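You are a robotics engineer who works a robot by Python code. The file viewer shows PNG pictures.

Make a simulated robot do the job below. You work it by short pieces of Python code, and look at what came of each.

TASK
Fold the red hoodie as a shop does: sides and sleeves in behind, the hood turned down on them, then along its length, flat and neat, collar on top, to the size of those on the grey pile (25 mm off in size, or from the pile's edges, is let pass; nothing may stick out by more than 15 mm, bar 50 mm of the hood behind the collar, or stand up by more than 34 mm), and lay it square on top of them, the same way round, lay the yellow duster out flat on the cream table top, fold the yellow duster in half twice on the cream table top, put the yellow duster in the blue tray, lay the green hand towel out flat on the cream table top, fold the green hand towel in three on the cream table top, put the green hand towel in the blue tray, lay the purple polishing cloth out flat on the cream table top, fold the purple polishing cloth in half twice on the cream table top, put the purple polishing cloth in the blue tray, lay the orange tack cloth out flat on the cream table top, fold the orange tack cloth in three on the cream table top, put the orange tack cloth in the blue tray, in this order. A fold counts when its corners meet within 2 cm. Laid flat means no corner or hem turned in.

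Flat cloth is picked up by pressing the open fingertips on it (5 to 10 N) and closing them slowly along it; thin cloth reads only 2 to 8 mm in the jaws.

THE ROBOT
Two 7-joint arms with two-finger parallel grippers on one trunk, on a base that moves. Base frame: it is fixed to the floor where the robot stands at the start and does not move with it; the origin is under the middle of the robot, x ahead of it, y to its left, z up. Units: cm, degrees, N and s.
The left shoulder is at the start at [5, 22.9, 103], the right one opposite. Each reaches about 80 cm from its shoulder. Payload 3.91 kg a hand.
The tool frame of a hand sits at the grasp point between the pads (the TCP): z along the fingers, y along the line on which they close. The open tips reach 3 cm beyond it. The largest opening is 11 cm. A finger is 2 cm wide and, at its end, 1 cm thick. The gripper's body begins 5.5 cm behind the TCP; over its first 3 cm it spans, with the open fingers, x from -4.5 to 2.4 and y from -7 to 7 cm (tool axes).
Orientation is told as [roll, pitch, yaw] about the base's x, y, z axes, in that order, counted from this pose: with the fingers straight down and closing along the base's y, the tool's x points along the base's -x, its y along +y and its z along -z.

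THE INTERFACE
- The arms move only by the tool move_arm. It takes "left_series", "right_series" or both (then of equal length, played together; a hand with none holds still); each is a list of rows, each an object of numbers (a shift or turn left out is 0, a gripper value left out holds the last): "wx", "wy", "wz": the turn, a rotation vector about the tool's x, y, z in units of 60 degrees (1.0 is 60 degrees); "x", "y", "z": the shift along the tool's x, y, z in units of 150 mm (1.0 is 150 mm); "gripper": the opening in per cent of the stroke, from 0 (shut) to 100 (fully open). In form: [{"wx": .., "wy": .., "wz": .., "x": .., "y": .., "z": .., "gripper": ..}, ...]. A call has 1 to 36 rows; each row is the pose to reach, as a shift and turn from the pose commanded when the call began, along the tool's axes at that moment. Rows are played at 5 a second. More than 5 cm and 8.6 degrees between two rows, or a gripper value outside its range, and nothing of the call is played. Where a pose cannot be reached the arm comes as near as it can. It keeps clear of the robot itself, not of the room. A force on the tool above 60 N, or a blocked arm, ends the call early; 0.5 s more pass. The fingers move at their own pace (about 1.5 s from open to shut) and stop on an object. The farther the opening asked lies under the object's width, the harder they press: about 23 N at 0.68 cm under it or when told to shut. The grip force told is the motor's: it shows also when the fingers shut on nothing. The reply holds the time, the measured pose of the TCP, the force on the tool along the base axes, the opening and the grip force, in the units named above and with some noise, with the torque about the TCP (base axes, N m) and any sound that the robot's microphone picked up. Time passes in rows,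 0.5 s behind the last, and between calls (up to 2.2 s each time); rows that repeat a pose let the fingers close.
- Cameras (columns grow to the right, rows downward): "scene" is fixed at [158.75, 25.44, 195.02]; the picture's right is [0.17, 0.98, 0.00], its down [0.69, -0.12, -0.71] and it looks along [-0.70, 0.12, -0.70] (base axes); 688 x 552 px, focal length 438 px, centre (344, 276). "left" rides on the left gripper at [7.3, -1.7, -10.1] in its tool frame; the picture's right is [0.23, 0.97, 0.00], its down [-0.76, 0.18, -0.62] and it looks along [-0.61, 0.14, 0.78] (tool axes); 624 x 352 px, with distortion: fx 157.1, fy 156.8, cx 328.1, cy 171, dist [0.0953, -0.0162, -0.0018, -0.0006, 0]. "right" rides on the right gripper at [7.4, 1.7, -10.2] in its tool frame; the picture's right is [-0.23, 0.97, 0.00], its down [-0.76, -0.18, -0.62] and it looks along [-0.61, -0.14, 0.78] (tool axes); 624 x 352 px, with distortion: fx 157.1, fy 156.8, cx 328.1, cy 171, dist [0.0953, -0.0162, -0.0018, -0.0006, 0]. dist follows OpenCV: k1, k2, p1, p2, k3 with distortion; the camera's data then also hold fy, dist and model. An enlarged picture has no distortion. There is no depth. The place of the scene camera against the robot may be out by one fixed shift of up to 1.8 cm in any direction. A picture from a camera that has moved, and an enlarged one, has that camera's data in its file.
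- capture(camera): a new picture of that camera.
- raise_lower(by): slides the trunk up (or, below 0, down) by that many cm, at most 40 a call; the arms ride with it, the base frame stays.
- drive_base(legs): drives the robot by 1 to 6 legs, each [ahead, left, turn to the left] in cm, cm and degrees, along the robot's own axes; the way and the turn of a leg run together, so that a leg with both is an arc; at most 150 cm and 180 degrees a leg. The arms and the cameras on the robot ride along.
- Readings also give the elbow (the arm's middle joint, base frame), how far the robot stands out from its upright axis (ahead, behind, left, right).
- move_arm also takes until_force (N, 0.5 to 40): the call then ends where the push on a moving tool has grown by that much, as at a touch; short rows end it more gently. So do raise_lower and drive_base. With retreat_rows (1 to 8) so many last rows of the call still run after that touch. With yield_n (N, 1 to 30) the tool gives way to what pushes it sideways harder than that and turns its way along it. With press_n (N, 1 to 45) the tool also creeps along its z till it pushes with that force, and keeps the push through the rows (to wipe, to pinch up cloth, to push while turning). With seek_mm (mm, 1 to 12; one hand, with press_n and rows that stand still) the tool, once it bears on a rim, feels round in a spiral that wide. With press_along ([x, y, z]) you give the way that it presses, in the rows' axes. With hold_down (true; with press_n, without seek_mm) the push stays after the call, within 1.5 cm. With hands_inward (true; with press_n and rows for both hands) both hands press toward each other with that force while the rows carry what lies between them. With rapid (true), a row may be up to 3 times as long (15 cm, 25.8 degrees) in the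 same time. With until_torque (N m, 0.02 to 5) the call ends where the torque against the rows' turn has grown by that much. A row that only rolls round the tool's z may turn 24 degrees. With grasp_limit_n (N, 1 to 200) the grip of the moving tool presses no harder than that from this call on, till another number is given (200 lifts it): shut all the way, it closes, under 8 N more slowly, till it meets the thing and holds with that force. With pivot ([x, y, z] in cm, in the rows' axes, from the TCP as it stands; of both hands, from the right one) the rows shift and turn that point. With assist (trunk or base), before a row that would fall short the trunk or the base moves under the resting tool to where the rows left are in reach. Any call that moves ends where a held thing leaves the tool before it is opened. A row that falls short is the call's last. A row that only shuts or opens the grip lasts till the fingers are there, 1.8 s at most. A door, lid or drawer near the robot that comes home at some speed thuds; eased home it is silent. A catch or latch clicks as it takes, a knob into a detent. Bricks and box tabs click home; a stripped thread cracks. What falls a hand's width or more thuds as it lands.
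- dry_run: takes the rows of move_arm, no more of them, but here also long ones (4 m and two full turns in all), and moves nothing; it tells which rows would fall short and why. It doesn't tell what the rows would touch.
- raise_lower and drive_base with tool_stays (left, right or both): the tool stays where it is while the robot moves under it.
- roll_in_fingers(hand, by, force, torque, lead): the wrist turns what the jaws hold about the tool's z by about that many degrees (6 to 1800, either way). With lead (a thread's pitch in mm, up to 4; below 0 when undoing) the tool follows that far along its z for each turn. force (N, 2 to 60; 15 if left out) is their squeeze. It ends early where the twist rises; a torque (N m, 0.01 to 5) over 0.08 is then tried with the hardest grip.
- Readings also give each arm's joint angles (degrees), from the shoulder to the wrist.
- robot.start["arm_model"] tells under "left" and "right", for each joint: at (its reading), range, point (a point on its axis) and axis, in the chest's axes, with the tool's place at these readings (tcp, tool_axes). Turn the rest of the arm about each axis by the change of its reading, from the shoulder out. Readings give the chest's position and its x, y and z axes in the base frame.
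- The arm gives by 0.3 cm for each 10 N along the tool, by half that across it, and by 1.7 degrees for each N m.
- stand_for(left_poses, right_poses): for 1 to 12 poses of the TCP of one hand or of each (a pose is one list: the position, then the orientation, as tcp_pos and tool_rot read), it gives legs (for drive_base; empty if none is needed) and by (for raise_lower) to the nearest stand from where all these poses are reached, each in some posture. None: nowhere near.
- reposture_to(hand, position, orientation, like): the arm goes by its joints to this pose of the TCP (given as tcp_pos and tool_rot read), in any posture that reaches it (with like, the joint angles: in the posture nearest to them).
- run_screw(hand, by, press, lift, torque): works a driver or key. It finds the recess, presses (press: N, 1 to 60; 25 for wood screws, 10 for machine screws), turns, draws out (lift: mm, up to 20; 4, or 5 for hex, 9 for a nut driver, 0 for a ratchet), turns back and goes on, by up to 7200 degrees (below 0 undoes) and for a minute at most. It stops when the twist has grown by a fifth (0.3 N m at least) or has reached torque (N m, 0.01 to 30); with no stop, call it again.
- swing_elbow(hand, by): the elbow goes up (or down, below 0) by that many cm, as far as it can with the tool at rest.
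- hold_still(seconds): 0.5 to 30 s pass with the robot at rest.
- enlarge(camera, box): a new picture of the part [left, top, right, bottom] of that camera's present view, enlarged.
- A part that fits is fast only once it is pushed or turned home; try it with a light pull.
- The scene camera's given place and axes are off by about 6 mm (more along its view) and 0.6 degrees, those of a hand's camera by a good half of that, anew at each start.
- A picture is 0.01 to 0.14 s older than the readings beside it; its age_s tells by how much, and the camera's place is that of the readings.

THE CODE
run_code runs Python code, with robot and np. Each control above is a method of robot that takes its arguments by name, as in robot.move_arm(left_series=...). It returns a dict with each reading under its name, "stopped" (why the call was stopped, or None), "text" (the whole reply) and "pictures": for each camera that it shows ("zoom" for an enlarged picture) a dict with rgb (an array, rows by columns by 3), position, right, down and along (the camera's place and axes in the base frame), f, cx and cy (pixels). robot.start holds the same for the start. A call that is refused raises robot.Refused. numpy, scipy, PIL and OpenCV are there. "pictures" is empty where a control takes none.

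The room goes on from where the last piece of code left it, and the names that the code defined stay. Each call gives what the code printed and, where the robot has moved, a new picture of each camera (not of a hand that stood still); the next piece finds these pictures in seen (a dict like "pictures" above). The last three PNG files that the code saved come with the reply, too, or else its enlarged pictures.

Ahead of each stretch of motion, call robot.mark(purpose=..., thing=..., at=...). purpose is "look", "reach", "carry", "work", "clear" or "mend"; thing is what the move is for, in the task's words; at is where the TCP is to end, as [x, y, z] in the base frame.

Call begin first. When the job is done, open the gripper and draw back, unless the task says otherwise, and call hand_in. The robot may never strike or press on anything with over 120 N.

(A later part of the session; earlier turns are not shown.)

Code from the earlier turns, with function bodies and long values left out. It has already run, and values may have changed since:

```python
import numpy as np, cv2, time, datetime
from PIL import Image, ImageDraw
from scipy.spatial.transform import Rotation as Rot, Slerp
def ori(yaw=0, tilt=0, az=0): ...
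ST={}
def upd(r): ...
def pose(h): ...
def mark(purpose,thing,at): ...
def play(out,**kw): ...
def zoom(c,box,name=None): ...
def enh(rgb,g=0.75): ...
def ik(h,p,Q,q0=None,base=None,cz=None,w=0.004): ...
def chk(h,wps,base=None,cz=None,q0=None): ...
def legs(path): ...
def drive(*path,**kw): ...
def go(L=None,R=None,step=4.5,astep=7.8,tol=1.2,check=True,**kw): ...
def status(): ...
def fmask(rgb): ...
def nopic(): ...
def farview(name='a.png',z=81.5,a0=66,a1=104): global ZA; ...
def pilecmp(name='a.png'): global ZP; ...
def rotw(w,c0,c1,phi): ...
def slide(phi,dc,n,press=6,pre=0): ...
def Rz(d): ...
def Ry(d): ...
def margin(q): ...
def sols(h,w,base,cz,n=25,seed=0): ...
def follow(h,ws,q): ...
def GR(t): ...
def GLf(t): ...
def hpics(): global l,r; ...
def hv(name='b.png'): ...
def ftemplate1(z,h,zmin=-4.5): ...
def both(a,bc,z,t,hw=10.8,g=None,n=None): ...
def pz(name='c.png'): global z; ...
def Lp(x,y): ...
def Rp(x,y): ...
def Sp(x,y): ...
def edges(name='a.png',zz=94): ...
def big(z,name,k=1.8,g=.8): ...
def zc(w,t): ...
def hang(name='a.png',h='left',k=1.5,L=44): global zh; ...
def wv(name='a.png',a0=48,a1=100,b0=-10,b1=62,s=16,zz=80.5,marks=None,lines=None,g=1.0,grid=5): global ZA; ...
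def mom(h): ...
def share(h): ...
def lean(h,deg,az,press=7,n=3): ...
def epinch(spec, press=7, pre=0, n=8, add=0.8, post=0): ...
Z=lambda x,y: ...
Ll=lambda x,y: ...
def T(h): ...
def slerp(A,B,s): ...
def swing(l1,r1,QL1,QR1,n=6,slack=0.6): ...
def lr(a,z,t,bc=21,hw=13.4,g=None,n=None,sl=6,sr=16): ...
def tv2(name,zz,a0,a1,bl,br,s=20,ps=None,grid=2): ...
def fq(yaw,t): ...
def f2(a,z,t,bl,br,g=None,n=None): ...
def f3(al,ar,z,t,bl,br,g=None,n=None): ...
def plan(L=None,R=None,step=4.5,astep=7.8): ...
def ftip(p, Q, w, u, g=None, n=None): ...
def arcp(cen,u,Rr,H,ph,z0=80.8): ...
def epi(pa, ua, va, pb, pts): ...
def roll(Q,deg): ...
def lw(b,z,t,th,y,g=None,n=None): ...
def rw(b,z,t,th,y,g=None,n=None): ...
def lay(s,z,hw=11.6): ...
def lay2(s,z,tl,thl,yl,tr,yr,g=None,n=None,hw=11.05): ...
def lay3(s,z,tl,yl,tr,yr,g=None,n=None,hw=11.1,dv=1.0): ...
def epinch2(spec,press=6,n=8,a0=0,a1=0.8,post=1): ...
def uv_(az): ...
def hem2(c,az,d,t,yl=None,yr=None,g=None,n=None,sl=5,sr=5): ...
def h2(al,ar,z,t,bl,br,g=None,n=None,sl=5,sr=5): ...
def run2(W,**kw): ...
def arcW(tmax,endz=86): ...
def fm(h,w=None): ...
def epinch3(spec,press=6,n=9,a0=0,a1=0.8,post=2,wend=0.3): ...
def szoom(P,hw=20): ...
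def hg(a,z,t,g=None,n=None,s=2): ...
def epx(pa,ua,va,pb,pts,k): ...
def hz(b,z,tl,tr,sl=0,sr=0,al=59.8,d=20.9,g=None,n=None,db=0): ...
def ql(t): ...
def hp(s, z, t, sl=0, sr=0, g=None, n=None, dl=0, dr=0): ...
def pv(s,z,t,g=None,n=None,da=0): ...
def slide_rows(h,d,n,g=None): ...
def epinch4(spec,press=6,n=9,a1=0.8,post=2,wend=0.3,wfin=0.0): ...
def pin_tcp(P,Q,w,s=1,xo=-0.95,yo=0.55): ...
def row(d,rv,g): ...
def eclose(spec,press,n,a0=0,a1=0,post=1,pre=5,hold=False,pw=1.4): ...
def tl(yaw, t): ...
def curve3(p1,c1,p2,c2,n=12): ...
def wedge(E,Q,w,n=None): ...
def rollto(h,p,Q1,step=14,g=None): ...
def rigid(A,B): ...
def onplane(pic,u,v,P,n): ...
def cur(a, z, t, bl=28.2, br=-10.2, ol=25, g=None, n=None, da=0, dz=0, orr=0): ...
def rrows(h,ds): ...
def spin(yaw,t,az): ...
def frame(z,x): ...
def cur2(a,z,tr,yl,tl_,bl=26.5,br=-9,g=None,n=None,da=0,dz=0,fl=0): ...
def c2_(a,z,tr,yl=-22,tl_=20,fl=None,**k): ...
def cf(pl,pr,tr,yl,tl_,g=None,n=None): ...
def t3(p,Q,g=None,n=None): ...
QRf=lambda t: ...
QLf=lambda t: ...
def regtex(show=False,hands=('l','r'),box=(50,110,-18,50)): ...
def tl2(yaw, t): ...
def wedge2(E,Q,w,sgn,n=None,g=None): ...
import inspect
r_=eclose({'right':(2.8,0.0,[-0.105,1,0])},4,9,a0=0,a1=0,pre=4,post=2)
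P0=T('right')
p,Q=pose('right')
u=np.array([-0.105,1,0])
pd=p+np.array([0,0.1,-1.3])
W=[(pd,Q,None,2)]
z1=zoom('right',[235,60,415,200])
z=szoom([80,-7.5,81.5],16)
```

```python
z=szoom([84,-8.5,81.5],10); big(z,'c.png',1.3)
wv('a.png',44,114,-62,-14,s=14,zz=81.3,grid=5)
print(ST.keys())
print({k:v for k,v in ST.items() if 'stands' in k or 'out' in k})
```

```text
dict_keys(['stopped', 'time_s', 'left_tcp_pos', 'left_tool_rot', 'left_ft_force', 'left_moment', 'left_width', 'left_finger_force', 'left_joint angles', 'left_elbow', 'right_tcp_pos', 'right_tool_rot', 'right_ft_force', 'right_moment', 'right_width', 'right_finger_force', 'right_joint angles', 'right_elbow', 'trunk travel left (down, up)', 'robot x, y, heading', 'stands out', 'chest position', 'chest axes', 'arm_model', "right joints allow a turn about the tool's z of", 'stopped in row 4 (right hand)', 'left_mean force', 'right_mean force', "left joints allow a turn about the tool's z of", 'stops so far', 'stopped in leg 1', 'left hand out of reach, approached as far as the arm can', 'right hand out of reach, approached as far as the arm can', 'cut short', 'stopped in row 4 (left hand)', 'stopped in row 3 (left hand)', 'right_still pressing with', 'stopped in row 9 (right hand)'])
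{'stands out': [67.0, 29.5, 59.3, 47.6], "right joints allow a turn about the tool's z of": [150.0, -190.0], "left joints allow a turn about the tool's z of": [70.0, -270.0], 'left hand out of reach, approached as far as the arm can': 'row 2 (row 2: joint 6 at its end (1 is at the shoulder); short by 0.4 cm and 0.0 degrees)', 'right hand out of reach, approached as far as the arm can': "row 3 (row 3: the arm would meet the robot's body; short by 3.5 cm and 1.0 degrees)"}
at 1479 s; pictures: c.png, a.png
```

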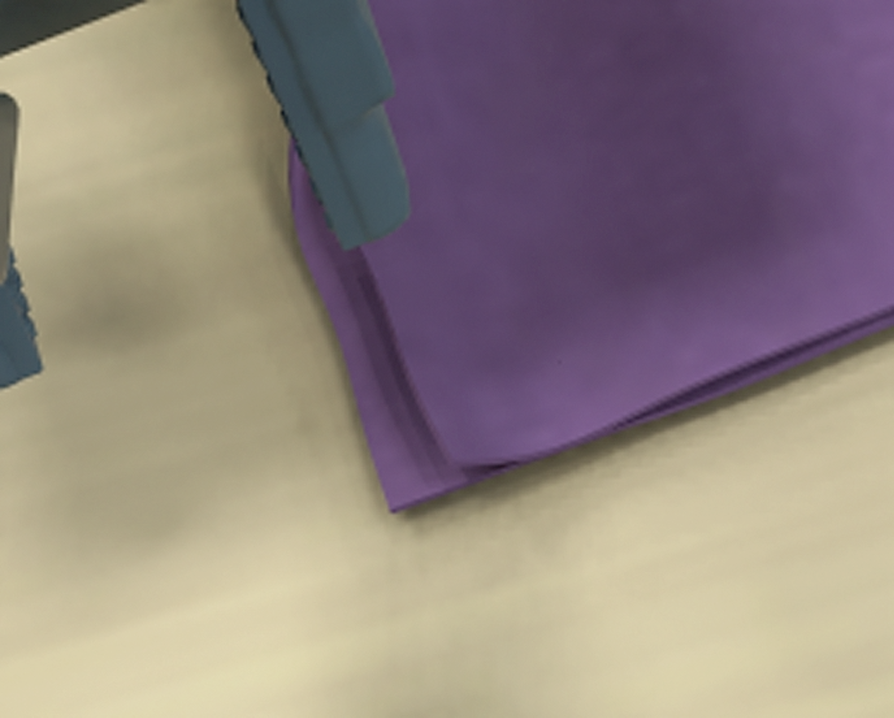

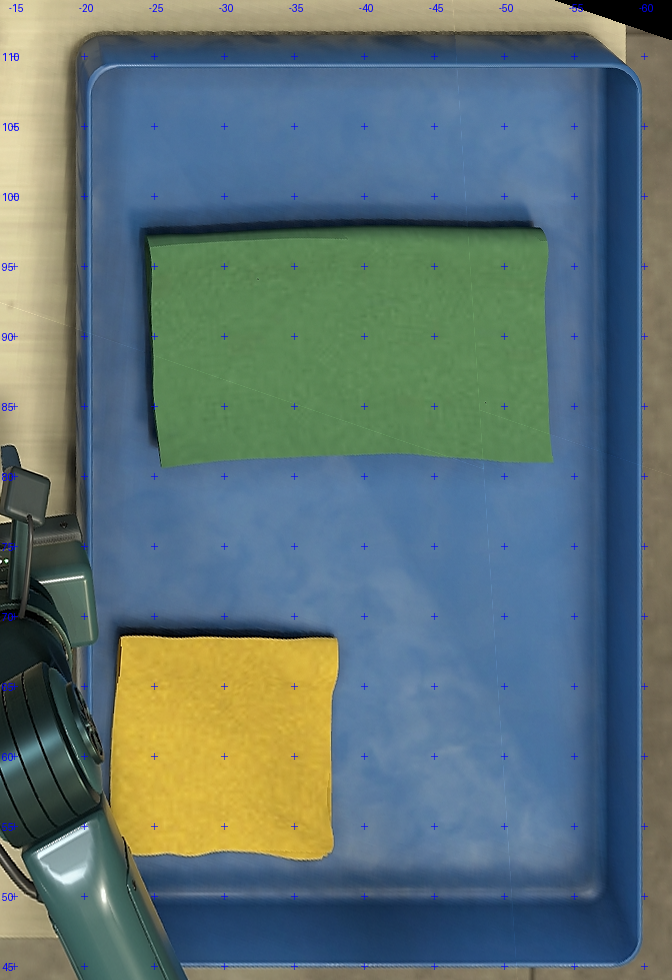

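```python
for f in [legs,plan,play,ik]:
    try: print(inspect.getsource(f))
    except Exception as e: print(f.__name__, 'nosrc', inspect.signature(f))
ax=6.4
ua=np.array([np.cos(np.radians(ax)),np.sin(np.radians(ax)),0]);ub=np.array([-ua[1],ua[0],0])
QL=ori(90+ax,4.2,180+ax);QR=ori(-270+ax,4.2,180+ax)
print(QL.round(2),QR.round(2))
QL9=ori(90+ax,9,180+ax)
PL=np.array([82.2,7.2,80.1]);PR=np.array([83.8,-7.9,80.1])
for base in([27.7,0,0],[27.7,4,0],[27.7,8,0]):
    print(base)
    qL=chk('left',[t3([75,25,90],ori(80,5,180)),t3(PL,QL),t3(PL,QL9),t3(PL+[-4,0,22],ori(90,0,0))],base=base)
    qR=chk('right',[t3(PR+[0,0,6],ori(-220,0,0)),t3(PR,QR),t3(PR,QL9),t3(PR+[-4,0,22],ori(90,0,0))],base=base)
for base in([27.7,-25,0],[18,-38,0],[16,-42,0]):
    print(base)
    chk('left',[t3([58,-39,102],ori(90,0,0)),t3([53,-39,96],ori(90,0,0)),t3([65,-39,82],ori(90,10,180))],base=base,q0=qL)
    chk('right',[t3([58,-54,102],ori(90,0,0)),t3([53,-54,96],ori(90,0,0)),t3([65,-54,82],ori(90,10,180))],base=base,q0=qR)
```

```text
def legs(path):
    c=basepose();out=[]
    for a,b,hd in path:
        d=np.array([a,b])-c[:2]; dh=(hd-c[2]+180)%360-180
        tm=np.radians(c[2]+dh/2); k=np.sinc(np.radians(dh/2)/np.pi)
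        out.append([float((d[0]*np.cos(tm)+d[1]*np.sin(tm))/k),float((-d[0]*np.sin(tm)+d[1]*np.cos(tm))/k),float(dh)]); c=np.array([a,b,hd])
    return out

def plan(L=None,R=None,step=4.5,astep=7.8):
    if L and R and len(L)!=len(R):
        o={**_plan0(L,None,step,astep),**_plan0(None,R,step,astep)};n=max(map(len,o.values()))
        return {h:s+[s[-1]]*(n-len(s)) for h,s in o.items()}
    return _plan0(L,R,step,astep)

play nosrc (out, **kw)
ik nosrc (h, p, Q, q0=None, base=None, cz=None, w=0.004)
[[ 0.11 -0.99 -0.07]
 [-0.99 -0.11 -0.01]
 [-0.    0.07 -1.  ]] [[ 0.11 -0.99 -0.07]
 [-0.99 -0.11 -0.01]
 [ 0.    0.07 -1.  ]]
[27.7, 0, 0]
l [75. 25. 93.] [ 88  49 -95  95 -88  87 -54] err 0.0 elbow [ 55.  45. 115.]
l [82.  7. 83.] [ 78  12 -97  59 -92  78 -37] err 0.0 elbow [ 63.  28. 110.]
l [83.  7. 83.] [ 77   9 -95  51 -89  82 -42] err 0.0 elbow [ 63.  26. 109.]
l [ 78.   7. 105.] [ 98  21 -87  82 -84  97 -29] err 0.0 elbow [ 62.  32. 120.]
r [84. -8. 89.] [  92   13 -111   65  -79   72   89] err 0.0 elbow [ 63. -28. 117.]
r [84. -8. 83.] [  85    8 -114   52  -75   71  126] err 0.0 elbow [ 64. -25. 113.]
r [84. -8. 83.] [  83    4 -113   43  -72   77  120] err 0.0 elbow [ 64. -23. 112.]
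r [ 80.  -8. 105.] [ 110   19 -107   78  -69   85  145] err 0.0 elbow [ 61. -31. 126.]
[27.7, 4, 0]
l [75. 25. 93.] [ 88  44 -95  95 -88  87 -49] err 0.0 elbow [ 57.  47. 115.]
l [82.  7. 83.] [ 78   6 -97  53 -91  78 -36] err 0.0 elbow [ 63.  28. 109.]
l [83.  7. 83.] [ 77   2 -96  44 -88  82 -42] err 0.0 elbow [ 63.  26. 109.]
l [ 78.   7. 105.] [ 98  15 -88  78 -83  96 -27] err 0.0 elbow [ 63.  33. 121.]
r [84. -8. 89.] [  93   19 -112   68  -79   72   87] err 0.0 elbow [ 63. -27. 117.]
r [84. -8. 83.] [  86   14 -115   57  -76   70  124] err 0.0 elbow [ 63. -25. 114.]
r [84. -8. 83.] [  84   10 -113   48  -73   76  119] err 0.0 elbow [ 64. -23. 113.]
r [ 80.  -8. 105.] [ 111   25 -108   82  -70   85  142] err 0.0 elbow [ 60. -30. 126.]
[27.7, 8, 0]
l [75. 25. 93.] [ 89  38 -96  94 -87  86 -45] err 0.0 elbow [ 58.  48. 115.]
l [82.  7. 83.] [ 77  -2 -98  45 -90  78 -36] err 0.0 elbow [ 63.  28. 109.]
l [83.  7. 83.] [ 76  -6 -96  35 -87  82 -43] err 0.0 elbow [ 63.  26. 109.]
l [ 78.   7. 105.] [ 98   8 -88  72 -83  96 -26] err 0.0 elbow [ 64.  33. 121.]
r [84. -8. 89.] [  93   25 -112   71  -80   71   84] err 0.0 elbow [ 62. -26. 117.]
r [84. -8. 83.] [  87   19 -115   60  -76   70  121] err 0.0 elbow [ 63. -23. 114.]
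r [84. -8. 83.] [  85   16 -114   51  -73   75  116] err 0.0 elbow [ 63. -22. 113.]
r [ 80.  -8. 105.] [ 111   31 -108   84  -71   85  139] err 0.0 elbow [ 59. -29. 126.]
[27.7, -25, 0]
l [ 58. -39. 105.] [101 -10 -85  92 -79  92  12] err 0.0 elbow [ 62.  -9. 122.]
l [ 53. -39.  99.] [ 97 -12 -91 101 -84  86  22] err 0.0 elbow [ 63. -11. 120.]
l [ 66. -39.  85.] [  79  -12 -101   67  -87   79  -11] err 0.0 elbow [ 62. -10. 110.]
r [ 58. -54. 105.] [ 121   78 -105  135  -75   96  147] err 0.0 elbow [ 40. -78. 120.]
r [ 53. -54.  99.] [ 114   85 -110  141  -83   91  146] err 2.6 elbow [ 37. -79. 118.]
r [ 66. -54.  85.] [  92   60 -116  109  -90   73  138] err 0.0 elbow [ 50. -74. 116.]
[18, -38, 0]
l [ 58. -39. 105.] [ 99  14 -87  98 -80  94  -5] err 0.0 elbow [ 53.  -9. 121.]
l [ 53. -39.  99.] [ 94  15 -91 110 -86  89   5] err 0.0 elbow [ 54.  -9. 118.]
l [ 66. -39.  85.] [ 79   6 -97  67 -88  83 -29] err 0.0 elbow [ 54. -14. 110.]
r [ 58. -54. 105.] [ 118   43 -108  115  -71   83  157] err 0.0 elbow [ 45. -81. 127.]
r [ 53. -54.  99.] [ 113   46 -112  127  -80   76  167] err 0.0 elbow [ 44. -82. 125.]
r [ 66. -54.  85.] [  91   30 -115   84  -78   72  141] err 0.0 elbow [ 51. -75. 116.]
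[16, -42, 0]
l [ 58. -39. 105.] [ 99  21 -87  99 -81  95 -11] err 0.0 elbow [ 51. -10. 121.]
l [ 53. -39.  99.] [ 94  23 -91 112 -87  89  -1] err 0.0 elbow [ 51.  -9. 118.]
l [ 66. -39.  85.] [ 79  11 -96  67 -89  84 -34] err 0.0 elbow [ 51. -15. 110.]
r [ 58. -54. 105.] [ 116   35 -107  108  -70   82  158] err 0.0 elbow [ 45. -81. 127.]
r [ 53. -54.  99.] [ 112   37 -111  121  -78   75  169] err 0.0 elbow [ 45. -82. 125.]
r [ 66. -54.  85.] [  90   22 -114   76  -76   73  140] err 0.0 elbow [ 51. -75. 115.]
at 1479 s; pictures: none, as the robot has not moved
```

```python
hemR=np.array([85.0,-7.7,80.1]);hemL=np.array([83.1,7.2,80.1])
PL=hemL-1.45*ua;PR=hemR-1.45*ua
mark('reach','purple polishing cloth',list(PR+[0,0,3.3]))
drive([27.7,3,0],tool_stays='right')
status()
WL=[t3([76,22,90],ori(82,8,230),4.1),t3(PL+[0,2.0,5.5],QL,4.1),t3(PL+[0,0,3.4],QL,4.1)]
WR=[t3([84,-10.5,87],ori(-235,2,180),4.1),t3(PR+[0,-0.8,5.0],QR,4.1),t3(PR+[0,0,3.4],QR,4.1)]
out=plan(WL,WR)
print(len(out['left']))
```

```text
L tip [65.9 38.5 92.1] z [ 0.   -0.42 -0.91] y [-0.87  0.45 -0.21] w 2.61 F [-0.4  0.1  0.2] q [79, 84, -87, 106, -70, 74, -103]
R tip [ 84.5 -11.1  87.2] z [-0.    0.04 -1.  ] y [ 0.1  -0.99 -0.04] w 3.97 F [0.2 0.7 0.3] q [92, 23, -109, 67, -79, 72, 36]
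base [27.6  3.7  0. ] chest 116.8 t 1482.8 | 15:19
13
at 1483 s; pictures: scene, left
```

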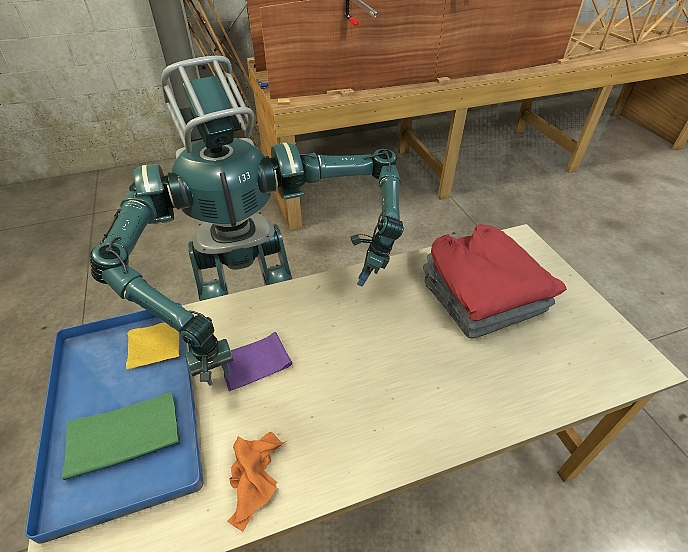

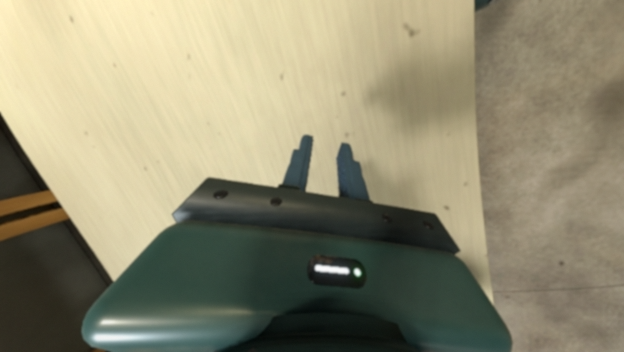

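```python
def dry(L=None,R=None):
    out=plan(L,R);a={}
    for h,seq in out.items():
        p0,Q0=pose(h);rows=[]
        for p,Q,g in seq:
            d=Q0.T@(p-p0)/15;w=Rot.from_matrix(Q0.T@Q).as_rotvec()*180/np.pi/60
            rows.append(dict(x=float(d[0]),y=float(d[1]),z=float(d[2]),wx=float(w[0]),wy=float(w[1]),wz=float(w[2])))
        a[h+'_series']=rows
    return robot.dry_run(**a)['text']
print(dry(WL+[t3(PL,QL,4.1)],WR+[t3(PR,QR,4.1)]))
z=szoom([83,-11,100],30); big(z,'c.png',1.3)
```

```text
every row is in reach
at 1483 s; pictures: scene, c.png
```

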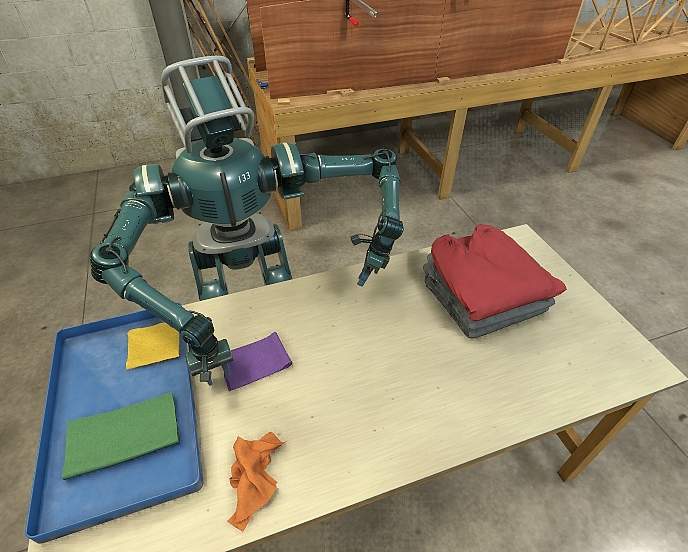

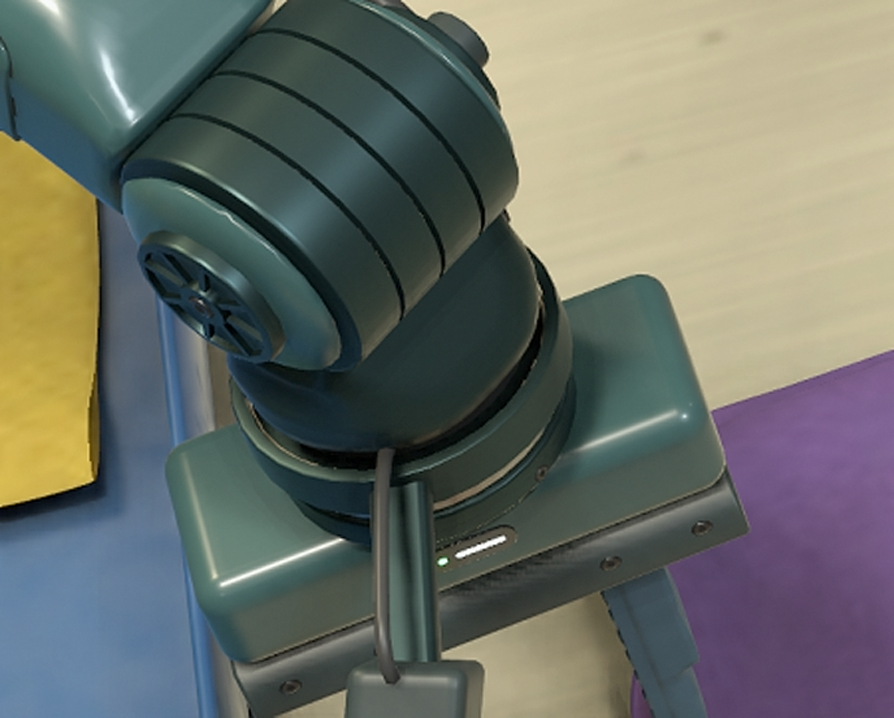

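```python
WL=[t3([76,22,90],ori(82,8,230),4.1),t3(PL+[0,1.5,4.0],QL,4.1)]
WR=[t3([84,-10.5,86.5],ori(-235,2,180),4.1),t3(PR+[0,-0.3,4.0],QR,4.1)]
go(L=WL,R=WR)
status()
hpics()
zl=zoom('left',[215,40,435,200]);zr=zoom('right',[215,40,435,200])
Image.fromarray(np.vstack([enh(zl['rgb'],.8),enh(zr['rgb'],.8)])).resize((936,1050)).save('a.png')
tv2('b.png',80.7,76,90,(1,14),(-15,-2),s=40,ps=(zl,zr),grid=1)
z=szoom([83,0,90],30); big(z,'c.png',1.3)
```

```text
L tip [81.6  8.6 84.7] z [-0.07 -0.01 -1.  ] y [-0.99 -0.11  0.07] w 4.1 F [ 0.   0.7 -0.4] q [81, 11, -96, 61, -91, 82, -34]
R tip [83.6 -8.  84.5] z [-0.07 -0.01 -1.  ] y [-0.99 -0.11  0.07] w 4.08 F [-0.4  0.5  0.1] q [91, 14, -115, 60, -74, 73, 126]
base [27.6  3.7  0. ] chest 116.81 t 1485.8 | 15:19
at 1486 s; pictures: scene, right, left, a.png, b.png, c.png
```

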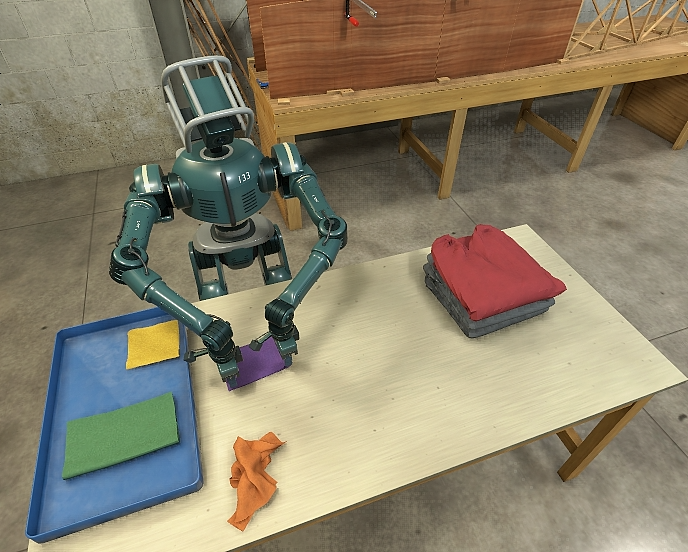

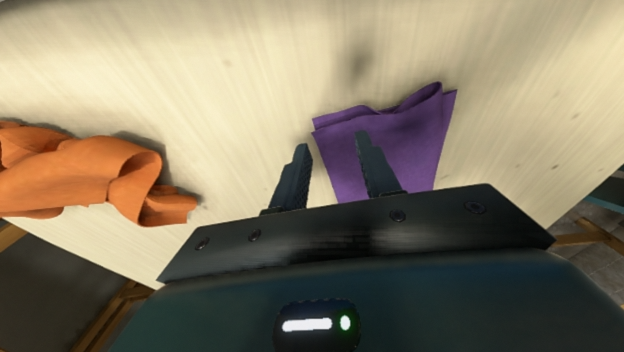

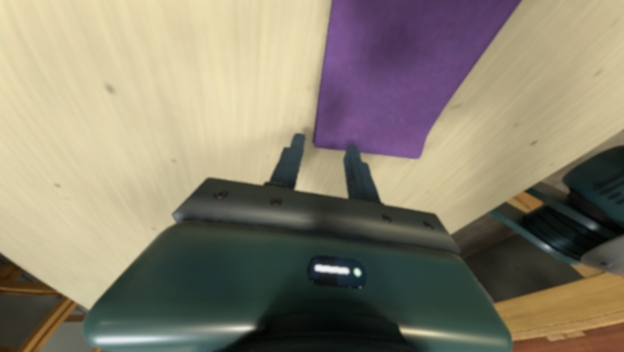

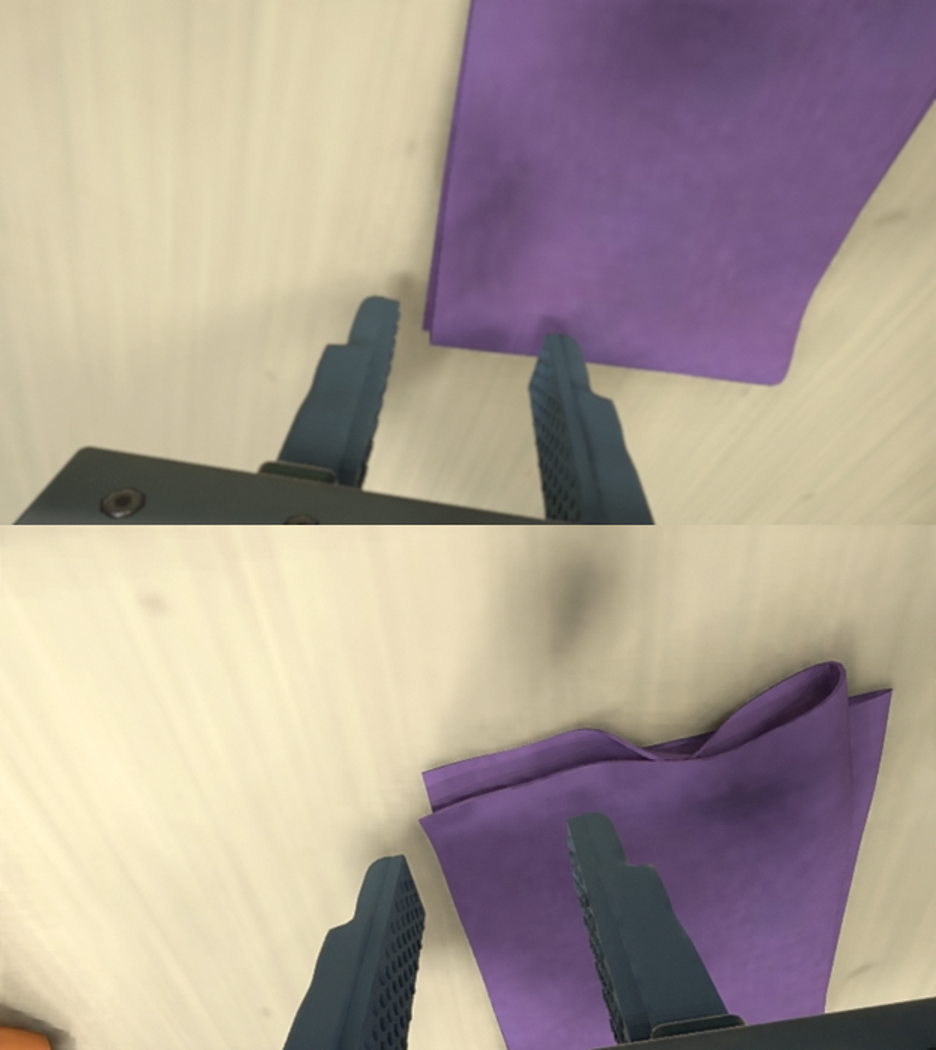

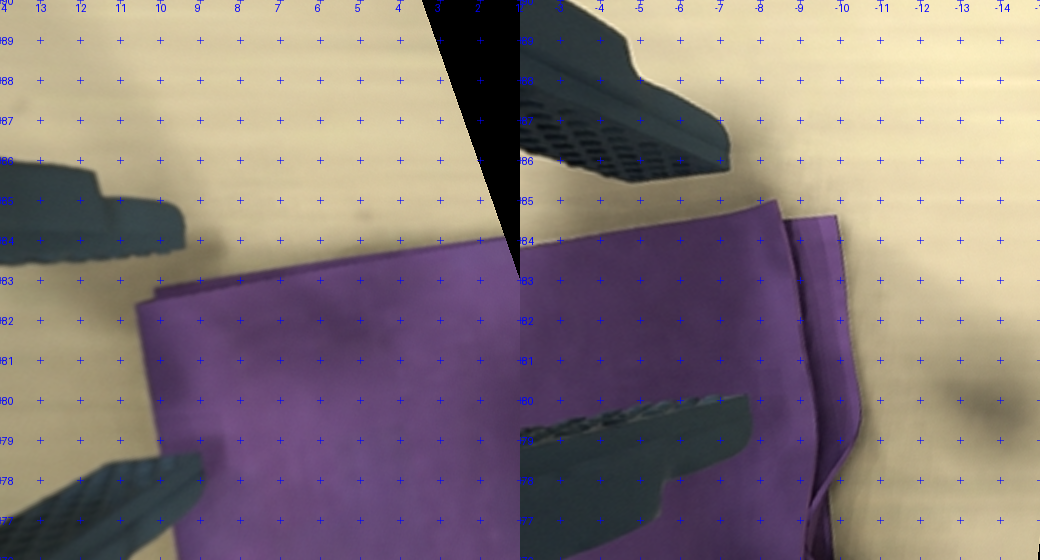

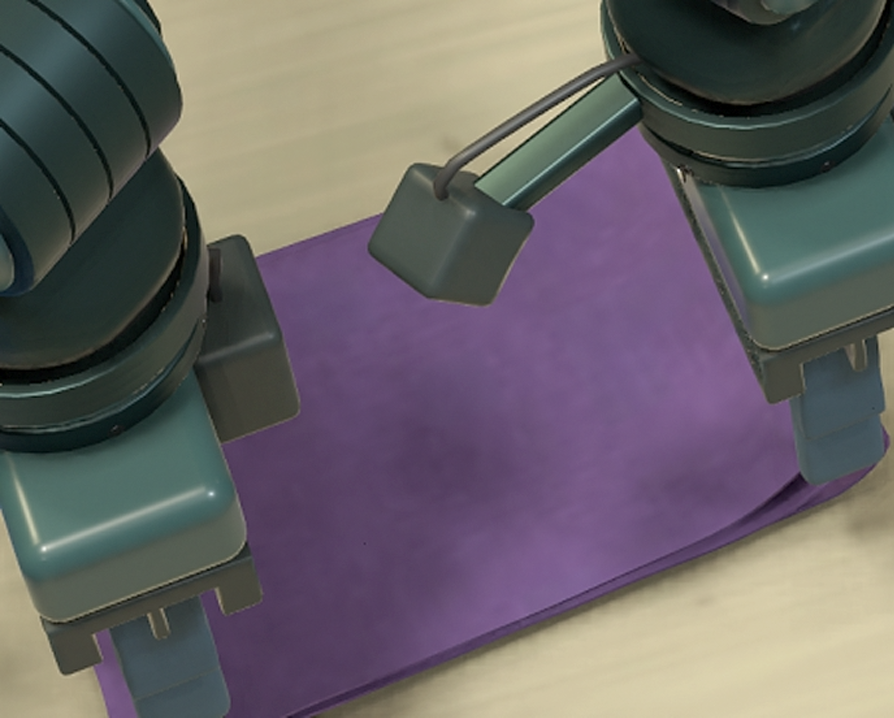

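```python
PL=np.array([81.8,7.0,80.1]);PR=np.array([83.0,-7.7,80.1])
go(L=[t3(PL+[0,0,1.8],QL,4.1,2),t3(PL+[0,0,0.6],QL,4.1,2)],R=[t3(PR+[0,0,1.8],QR,4.1,2),t3(PR+[0,0,0.6],QR,4.1,2)])
r_=upd(robot.move_arm(left_series=[{}]*5,right_series=[{}]*5,press_n=10))
status();print(ST['left_moment'],ST['right_moment'],T('left'),T('right'))
zl=zoom('left',[235,70,415,200]);zr=zoom('right',[235,70,415,200])
Image.fromarray(np.vstack([enh(zl['rgb'],.8),enh(zr['rgb'],.8)])).resize((936,1050)).save('a.png')
wv('c.png',76,90,-13,13,s=36,zz=80.5,grid=2);
```

```text
L tip [82.   6.8 80.6] z [-0.08 -0.01 -1.  ] y [-0.99 -0.11  0.08] w 4.1 F [-0.1 -1.5 10.6] q [77, 6, -97, 52, -92, 78, -37]
R tip [83.  -7.8 80.9] z [-0.06 -0.   -1.  ] y [-0.99 -0.11  0.06] w 4.07 F [-0.7 -1.3 10.6] q [87, 13, -116, 58, -76, 69, 126]
base [27.6  3.7  0. ] chest 116.69 t 1488.2 | 15:20
[0.01, 0.19, 0.05] [0.02, -0.11, -0.02] [81.95675588  6.84184741 80.55806799] [83.02899312 -7.77419819 80.91522615]
at 1488 s; pictures: scene, right, left, a.png, c.png
```

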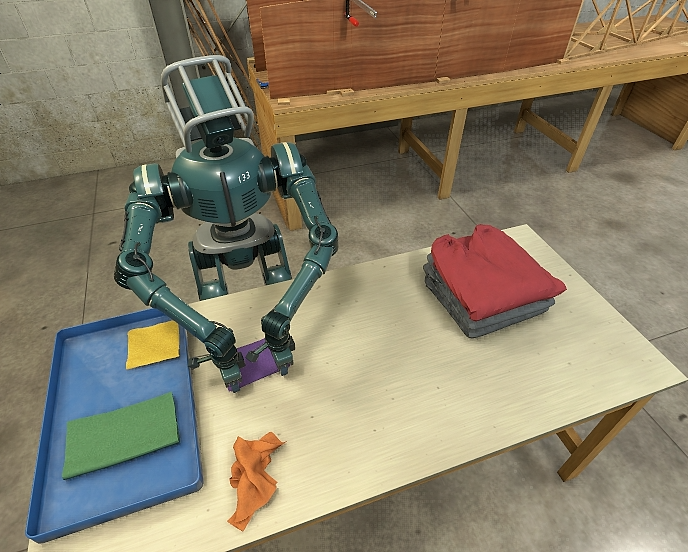

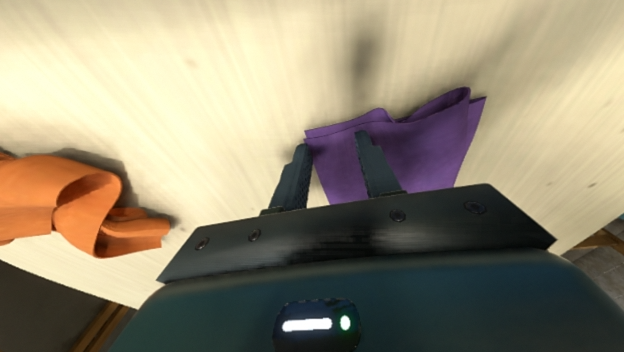

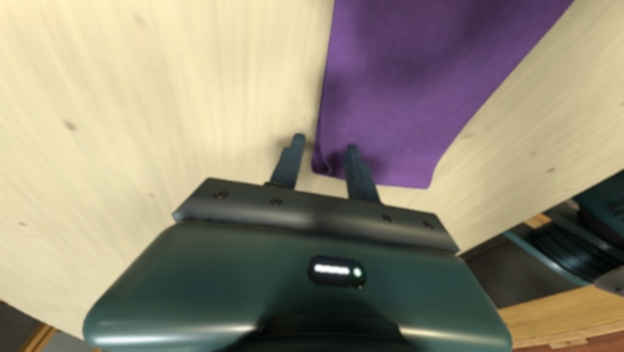

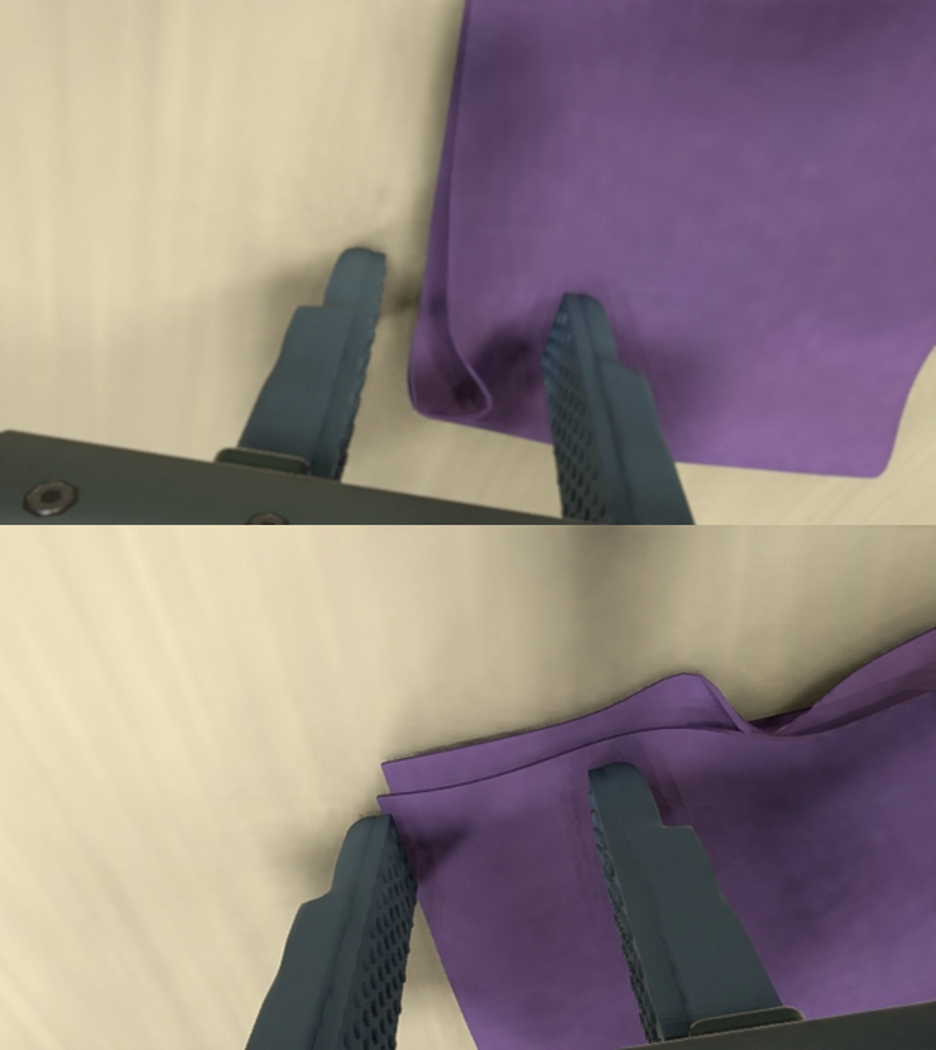

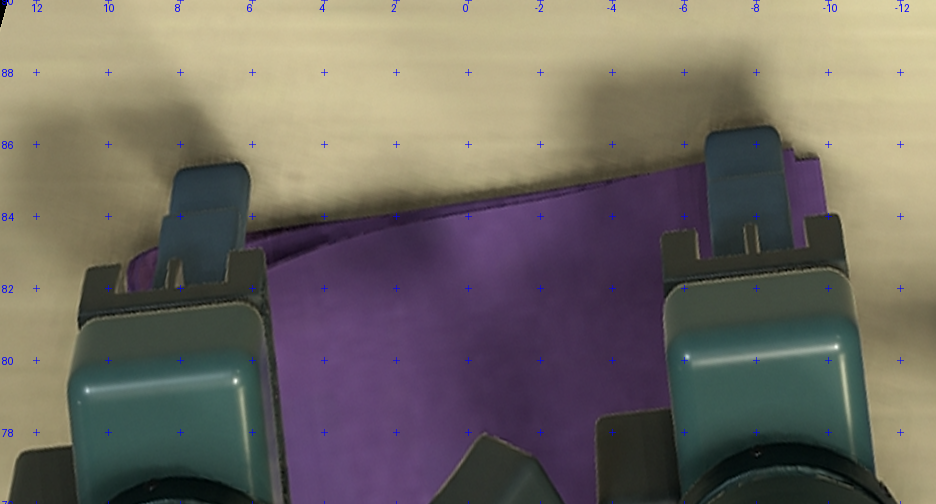

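```python
p,Q=pose('right')
go(R=[(p+[0.15,0,0.9],Q,None,1),(p+[0.95,0.1,0.7],Q,None,1),(p+[0.95,0.1,0.0],Q,None,1)])
r_=upd(robot.move_arm(left_series=[{}]*4,right_series=[{}]*4,press_n=10))
status();print(ST['left_moment'],ST['right_moment'],T('left'),T('right'))
zl=zoom('left',[235,70,415,200]);zr=zoom('right',[235,70,415,200])
Image.fromarray(np.vstack([enh(zl['rgb'],.8),enh(zr['rgb'],.8)])).resize((936,1050)).save('a.png')
wv('c.png',76,90,-13,13,s=36,zz=80.5,grid=2);
```

```text
L tip [82.   6.8 80.6] z [-0.08 -0.01 -1.  ] y [-0.99 -0.11  0.08] w 4.1 F [ 0.2 -1.6 11.6] q [77, 6, -97, 52, -92, 78, -37]
R tip [83.7 -7.6 80.7] z [-0.08 -0.01 -1.  ] y [-0.99 -0.11  0.08] w 4.12 F [-1.4 -0.8  9.5] q [86, 11, -115, 53, -75, 71, 123]
base [27.6  3.7  0. ] chest 116.68 t 1490.3 | 15:20
[0.03, 0.16, 0.01] [-0.07, 0.24, 0.06] [81.96664885  6.84038829 80.55806799] [83.71200618 -7.6409999  80.66772185]
at 1490 s; pictures: scene, right, a.png, c.png
```

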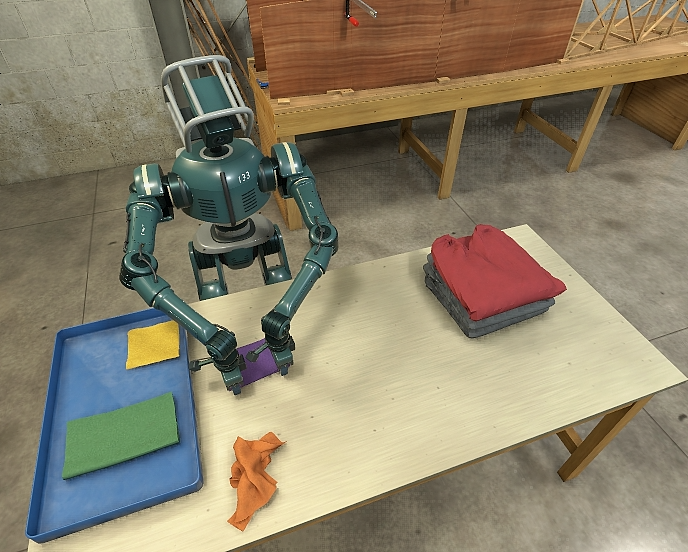

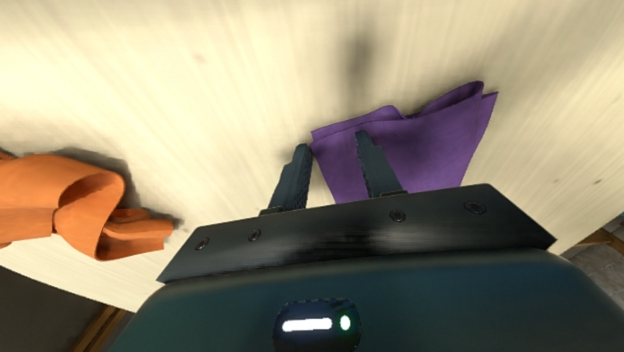

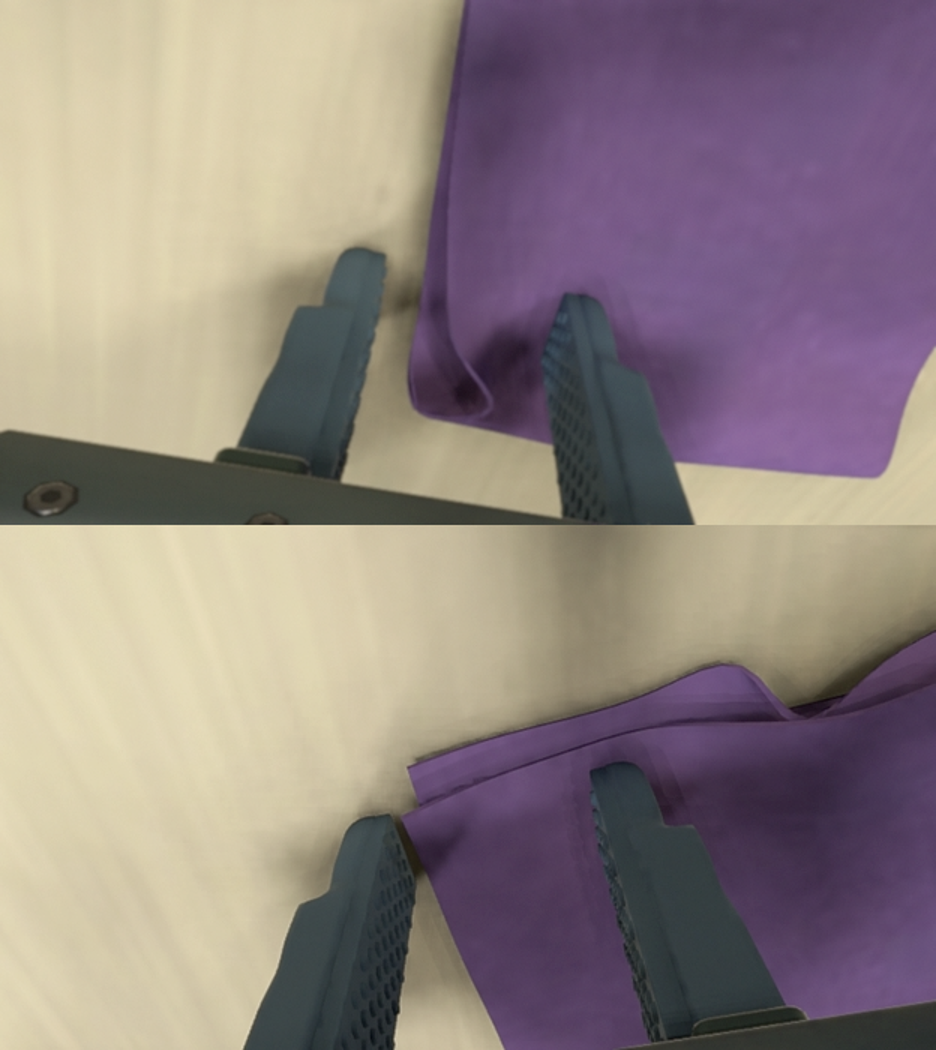

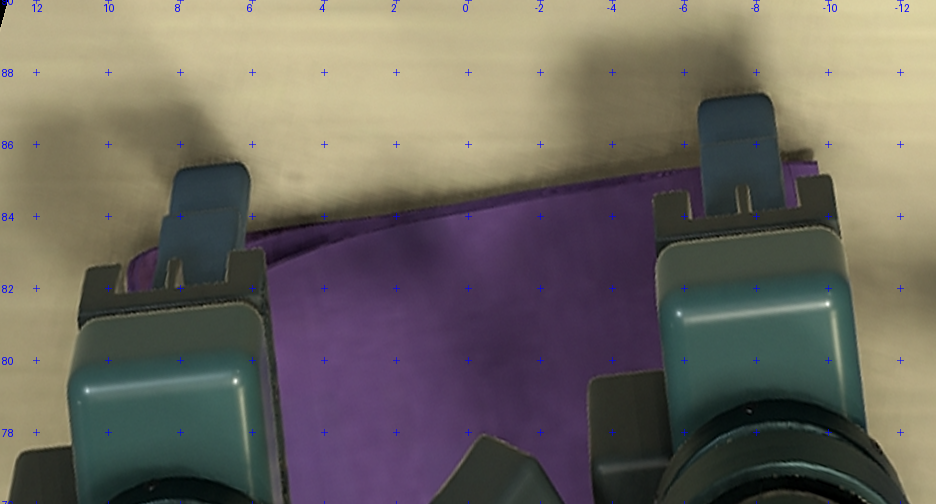

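```python
r_=eclose({'left':(4.1,1.9,-ua),'right':(4.1,1.9,-ua)},11,9,a0=0.9,a1=4.8,pre=4,post=1,hold=True)
status();print(ST['left_moment'],ST['right_moment'],T('left'),T('right'))
zl=zoom('left',[255,90,395,190]);zr=zoom('right',[255,80,395,180])
Image.fromarray(np.vstack([enh(zl['rgb'],.7),enh(zr['rgb'],.7)])).resize((936,1050)).save('a.png')
wv('c.png',76,90,-13,13,s=36,zz=80.5,grid=2);
```

```text
L tip [81.2  6.8 80.8] z [-0.14 -0.02 -0.99] y [-0.98 -0.11  0.15] w 1.85 F [-0.  -0.2  2.8] q [77, 5, -96, 50, -89, 81, -39]
R tip [83.  -7.6 80.8] z [-0.15 -0.01 -0.99] y [-0.98 -0.11  0.15] w 1.95 F [-0.4 -0.4  2.6] q [85, 10, -114, 50, -72, 75, 120]
base [27.6  3.7  0. ] chest 116.71 t 1493.7 | 15:20
[0.02, 0.02, -0.01] [0.02, 0.01, 0.01] [81.24443054  6.8021238  80.83683424] [83.00521517 -7.63647322 80.8194441 ]
at 1494 s; pictures: scene, right, left, a.png, c.png
```

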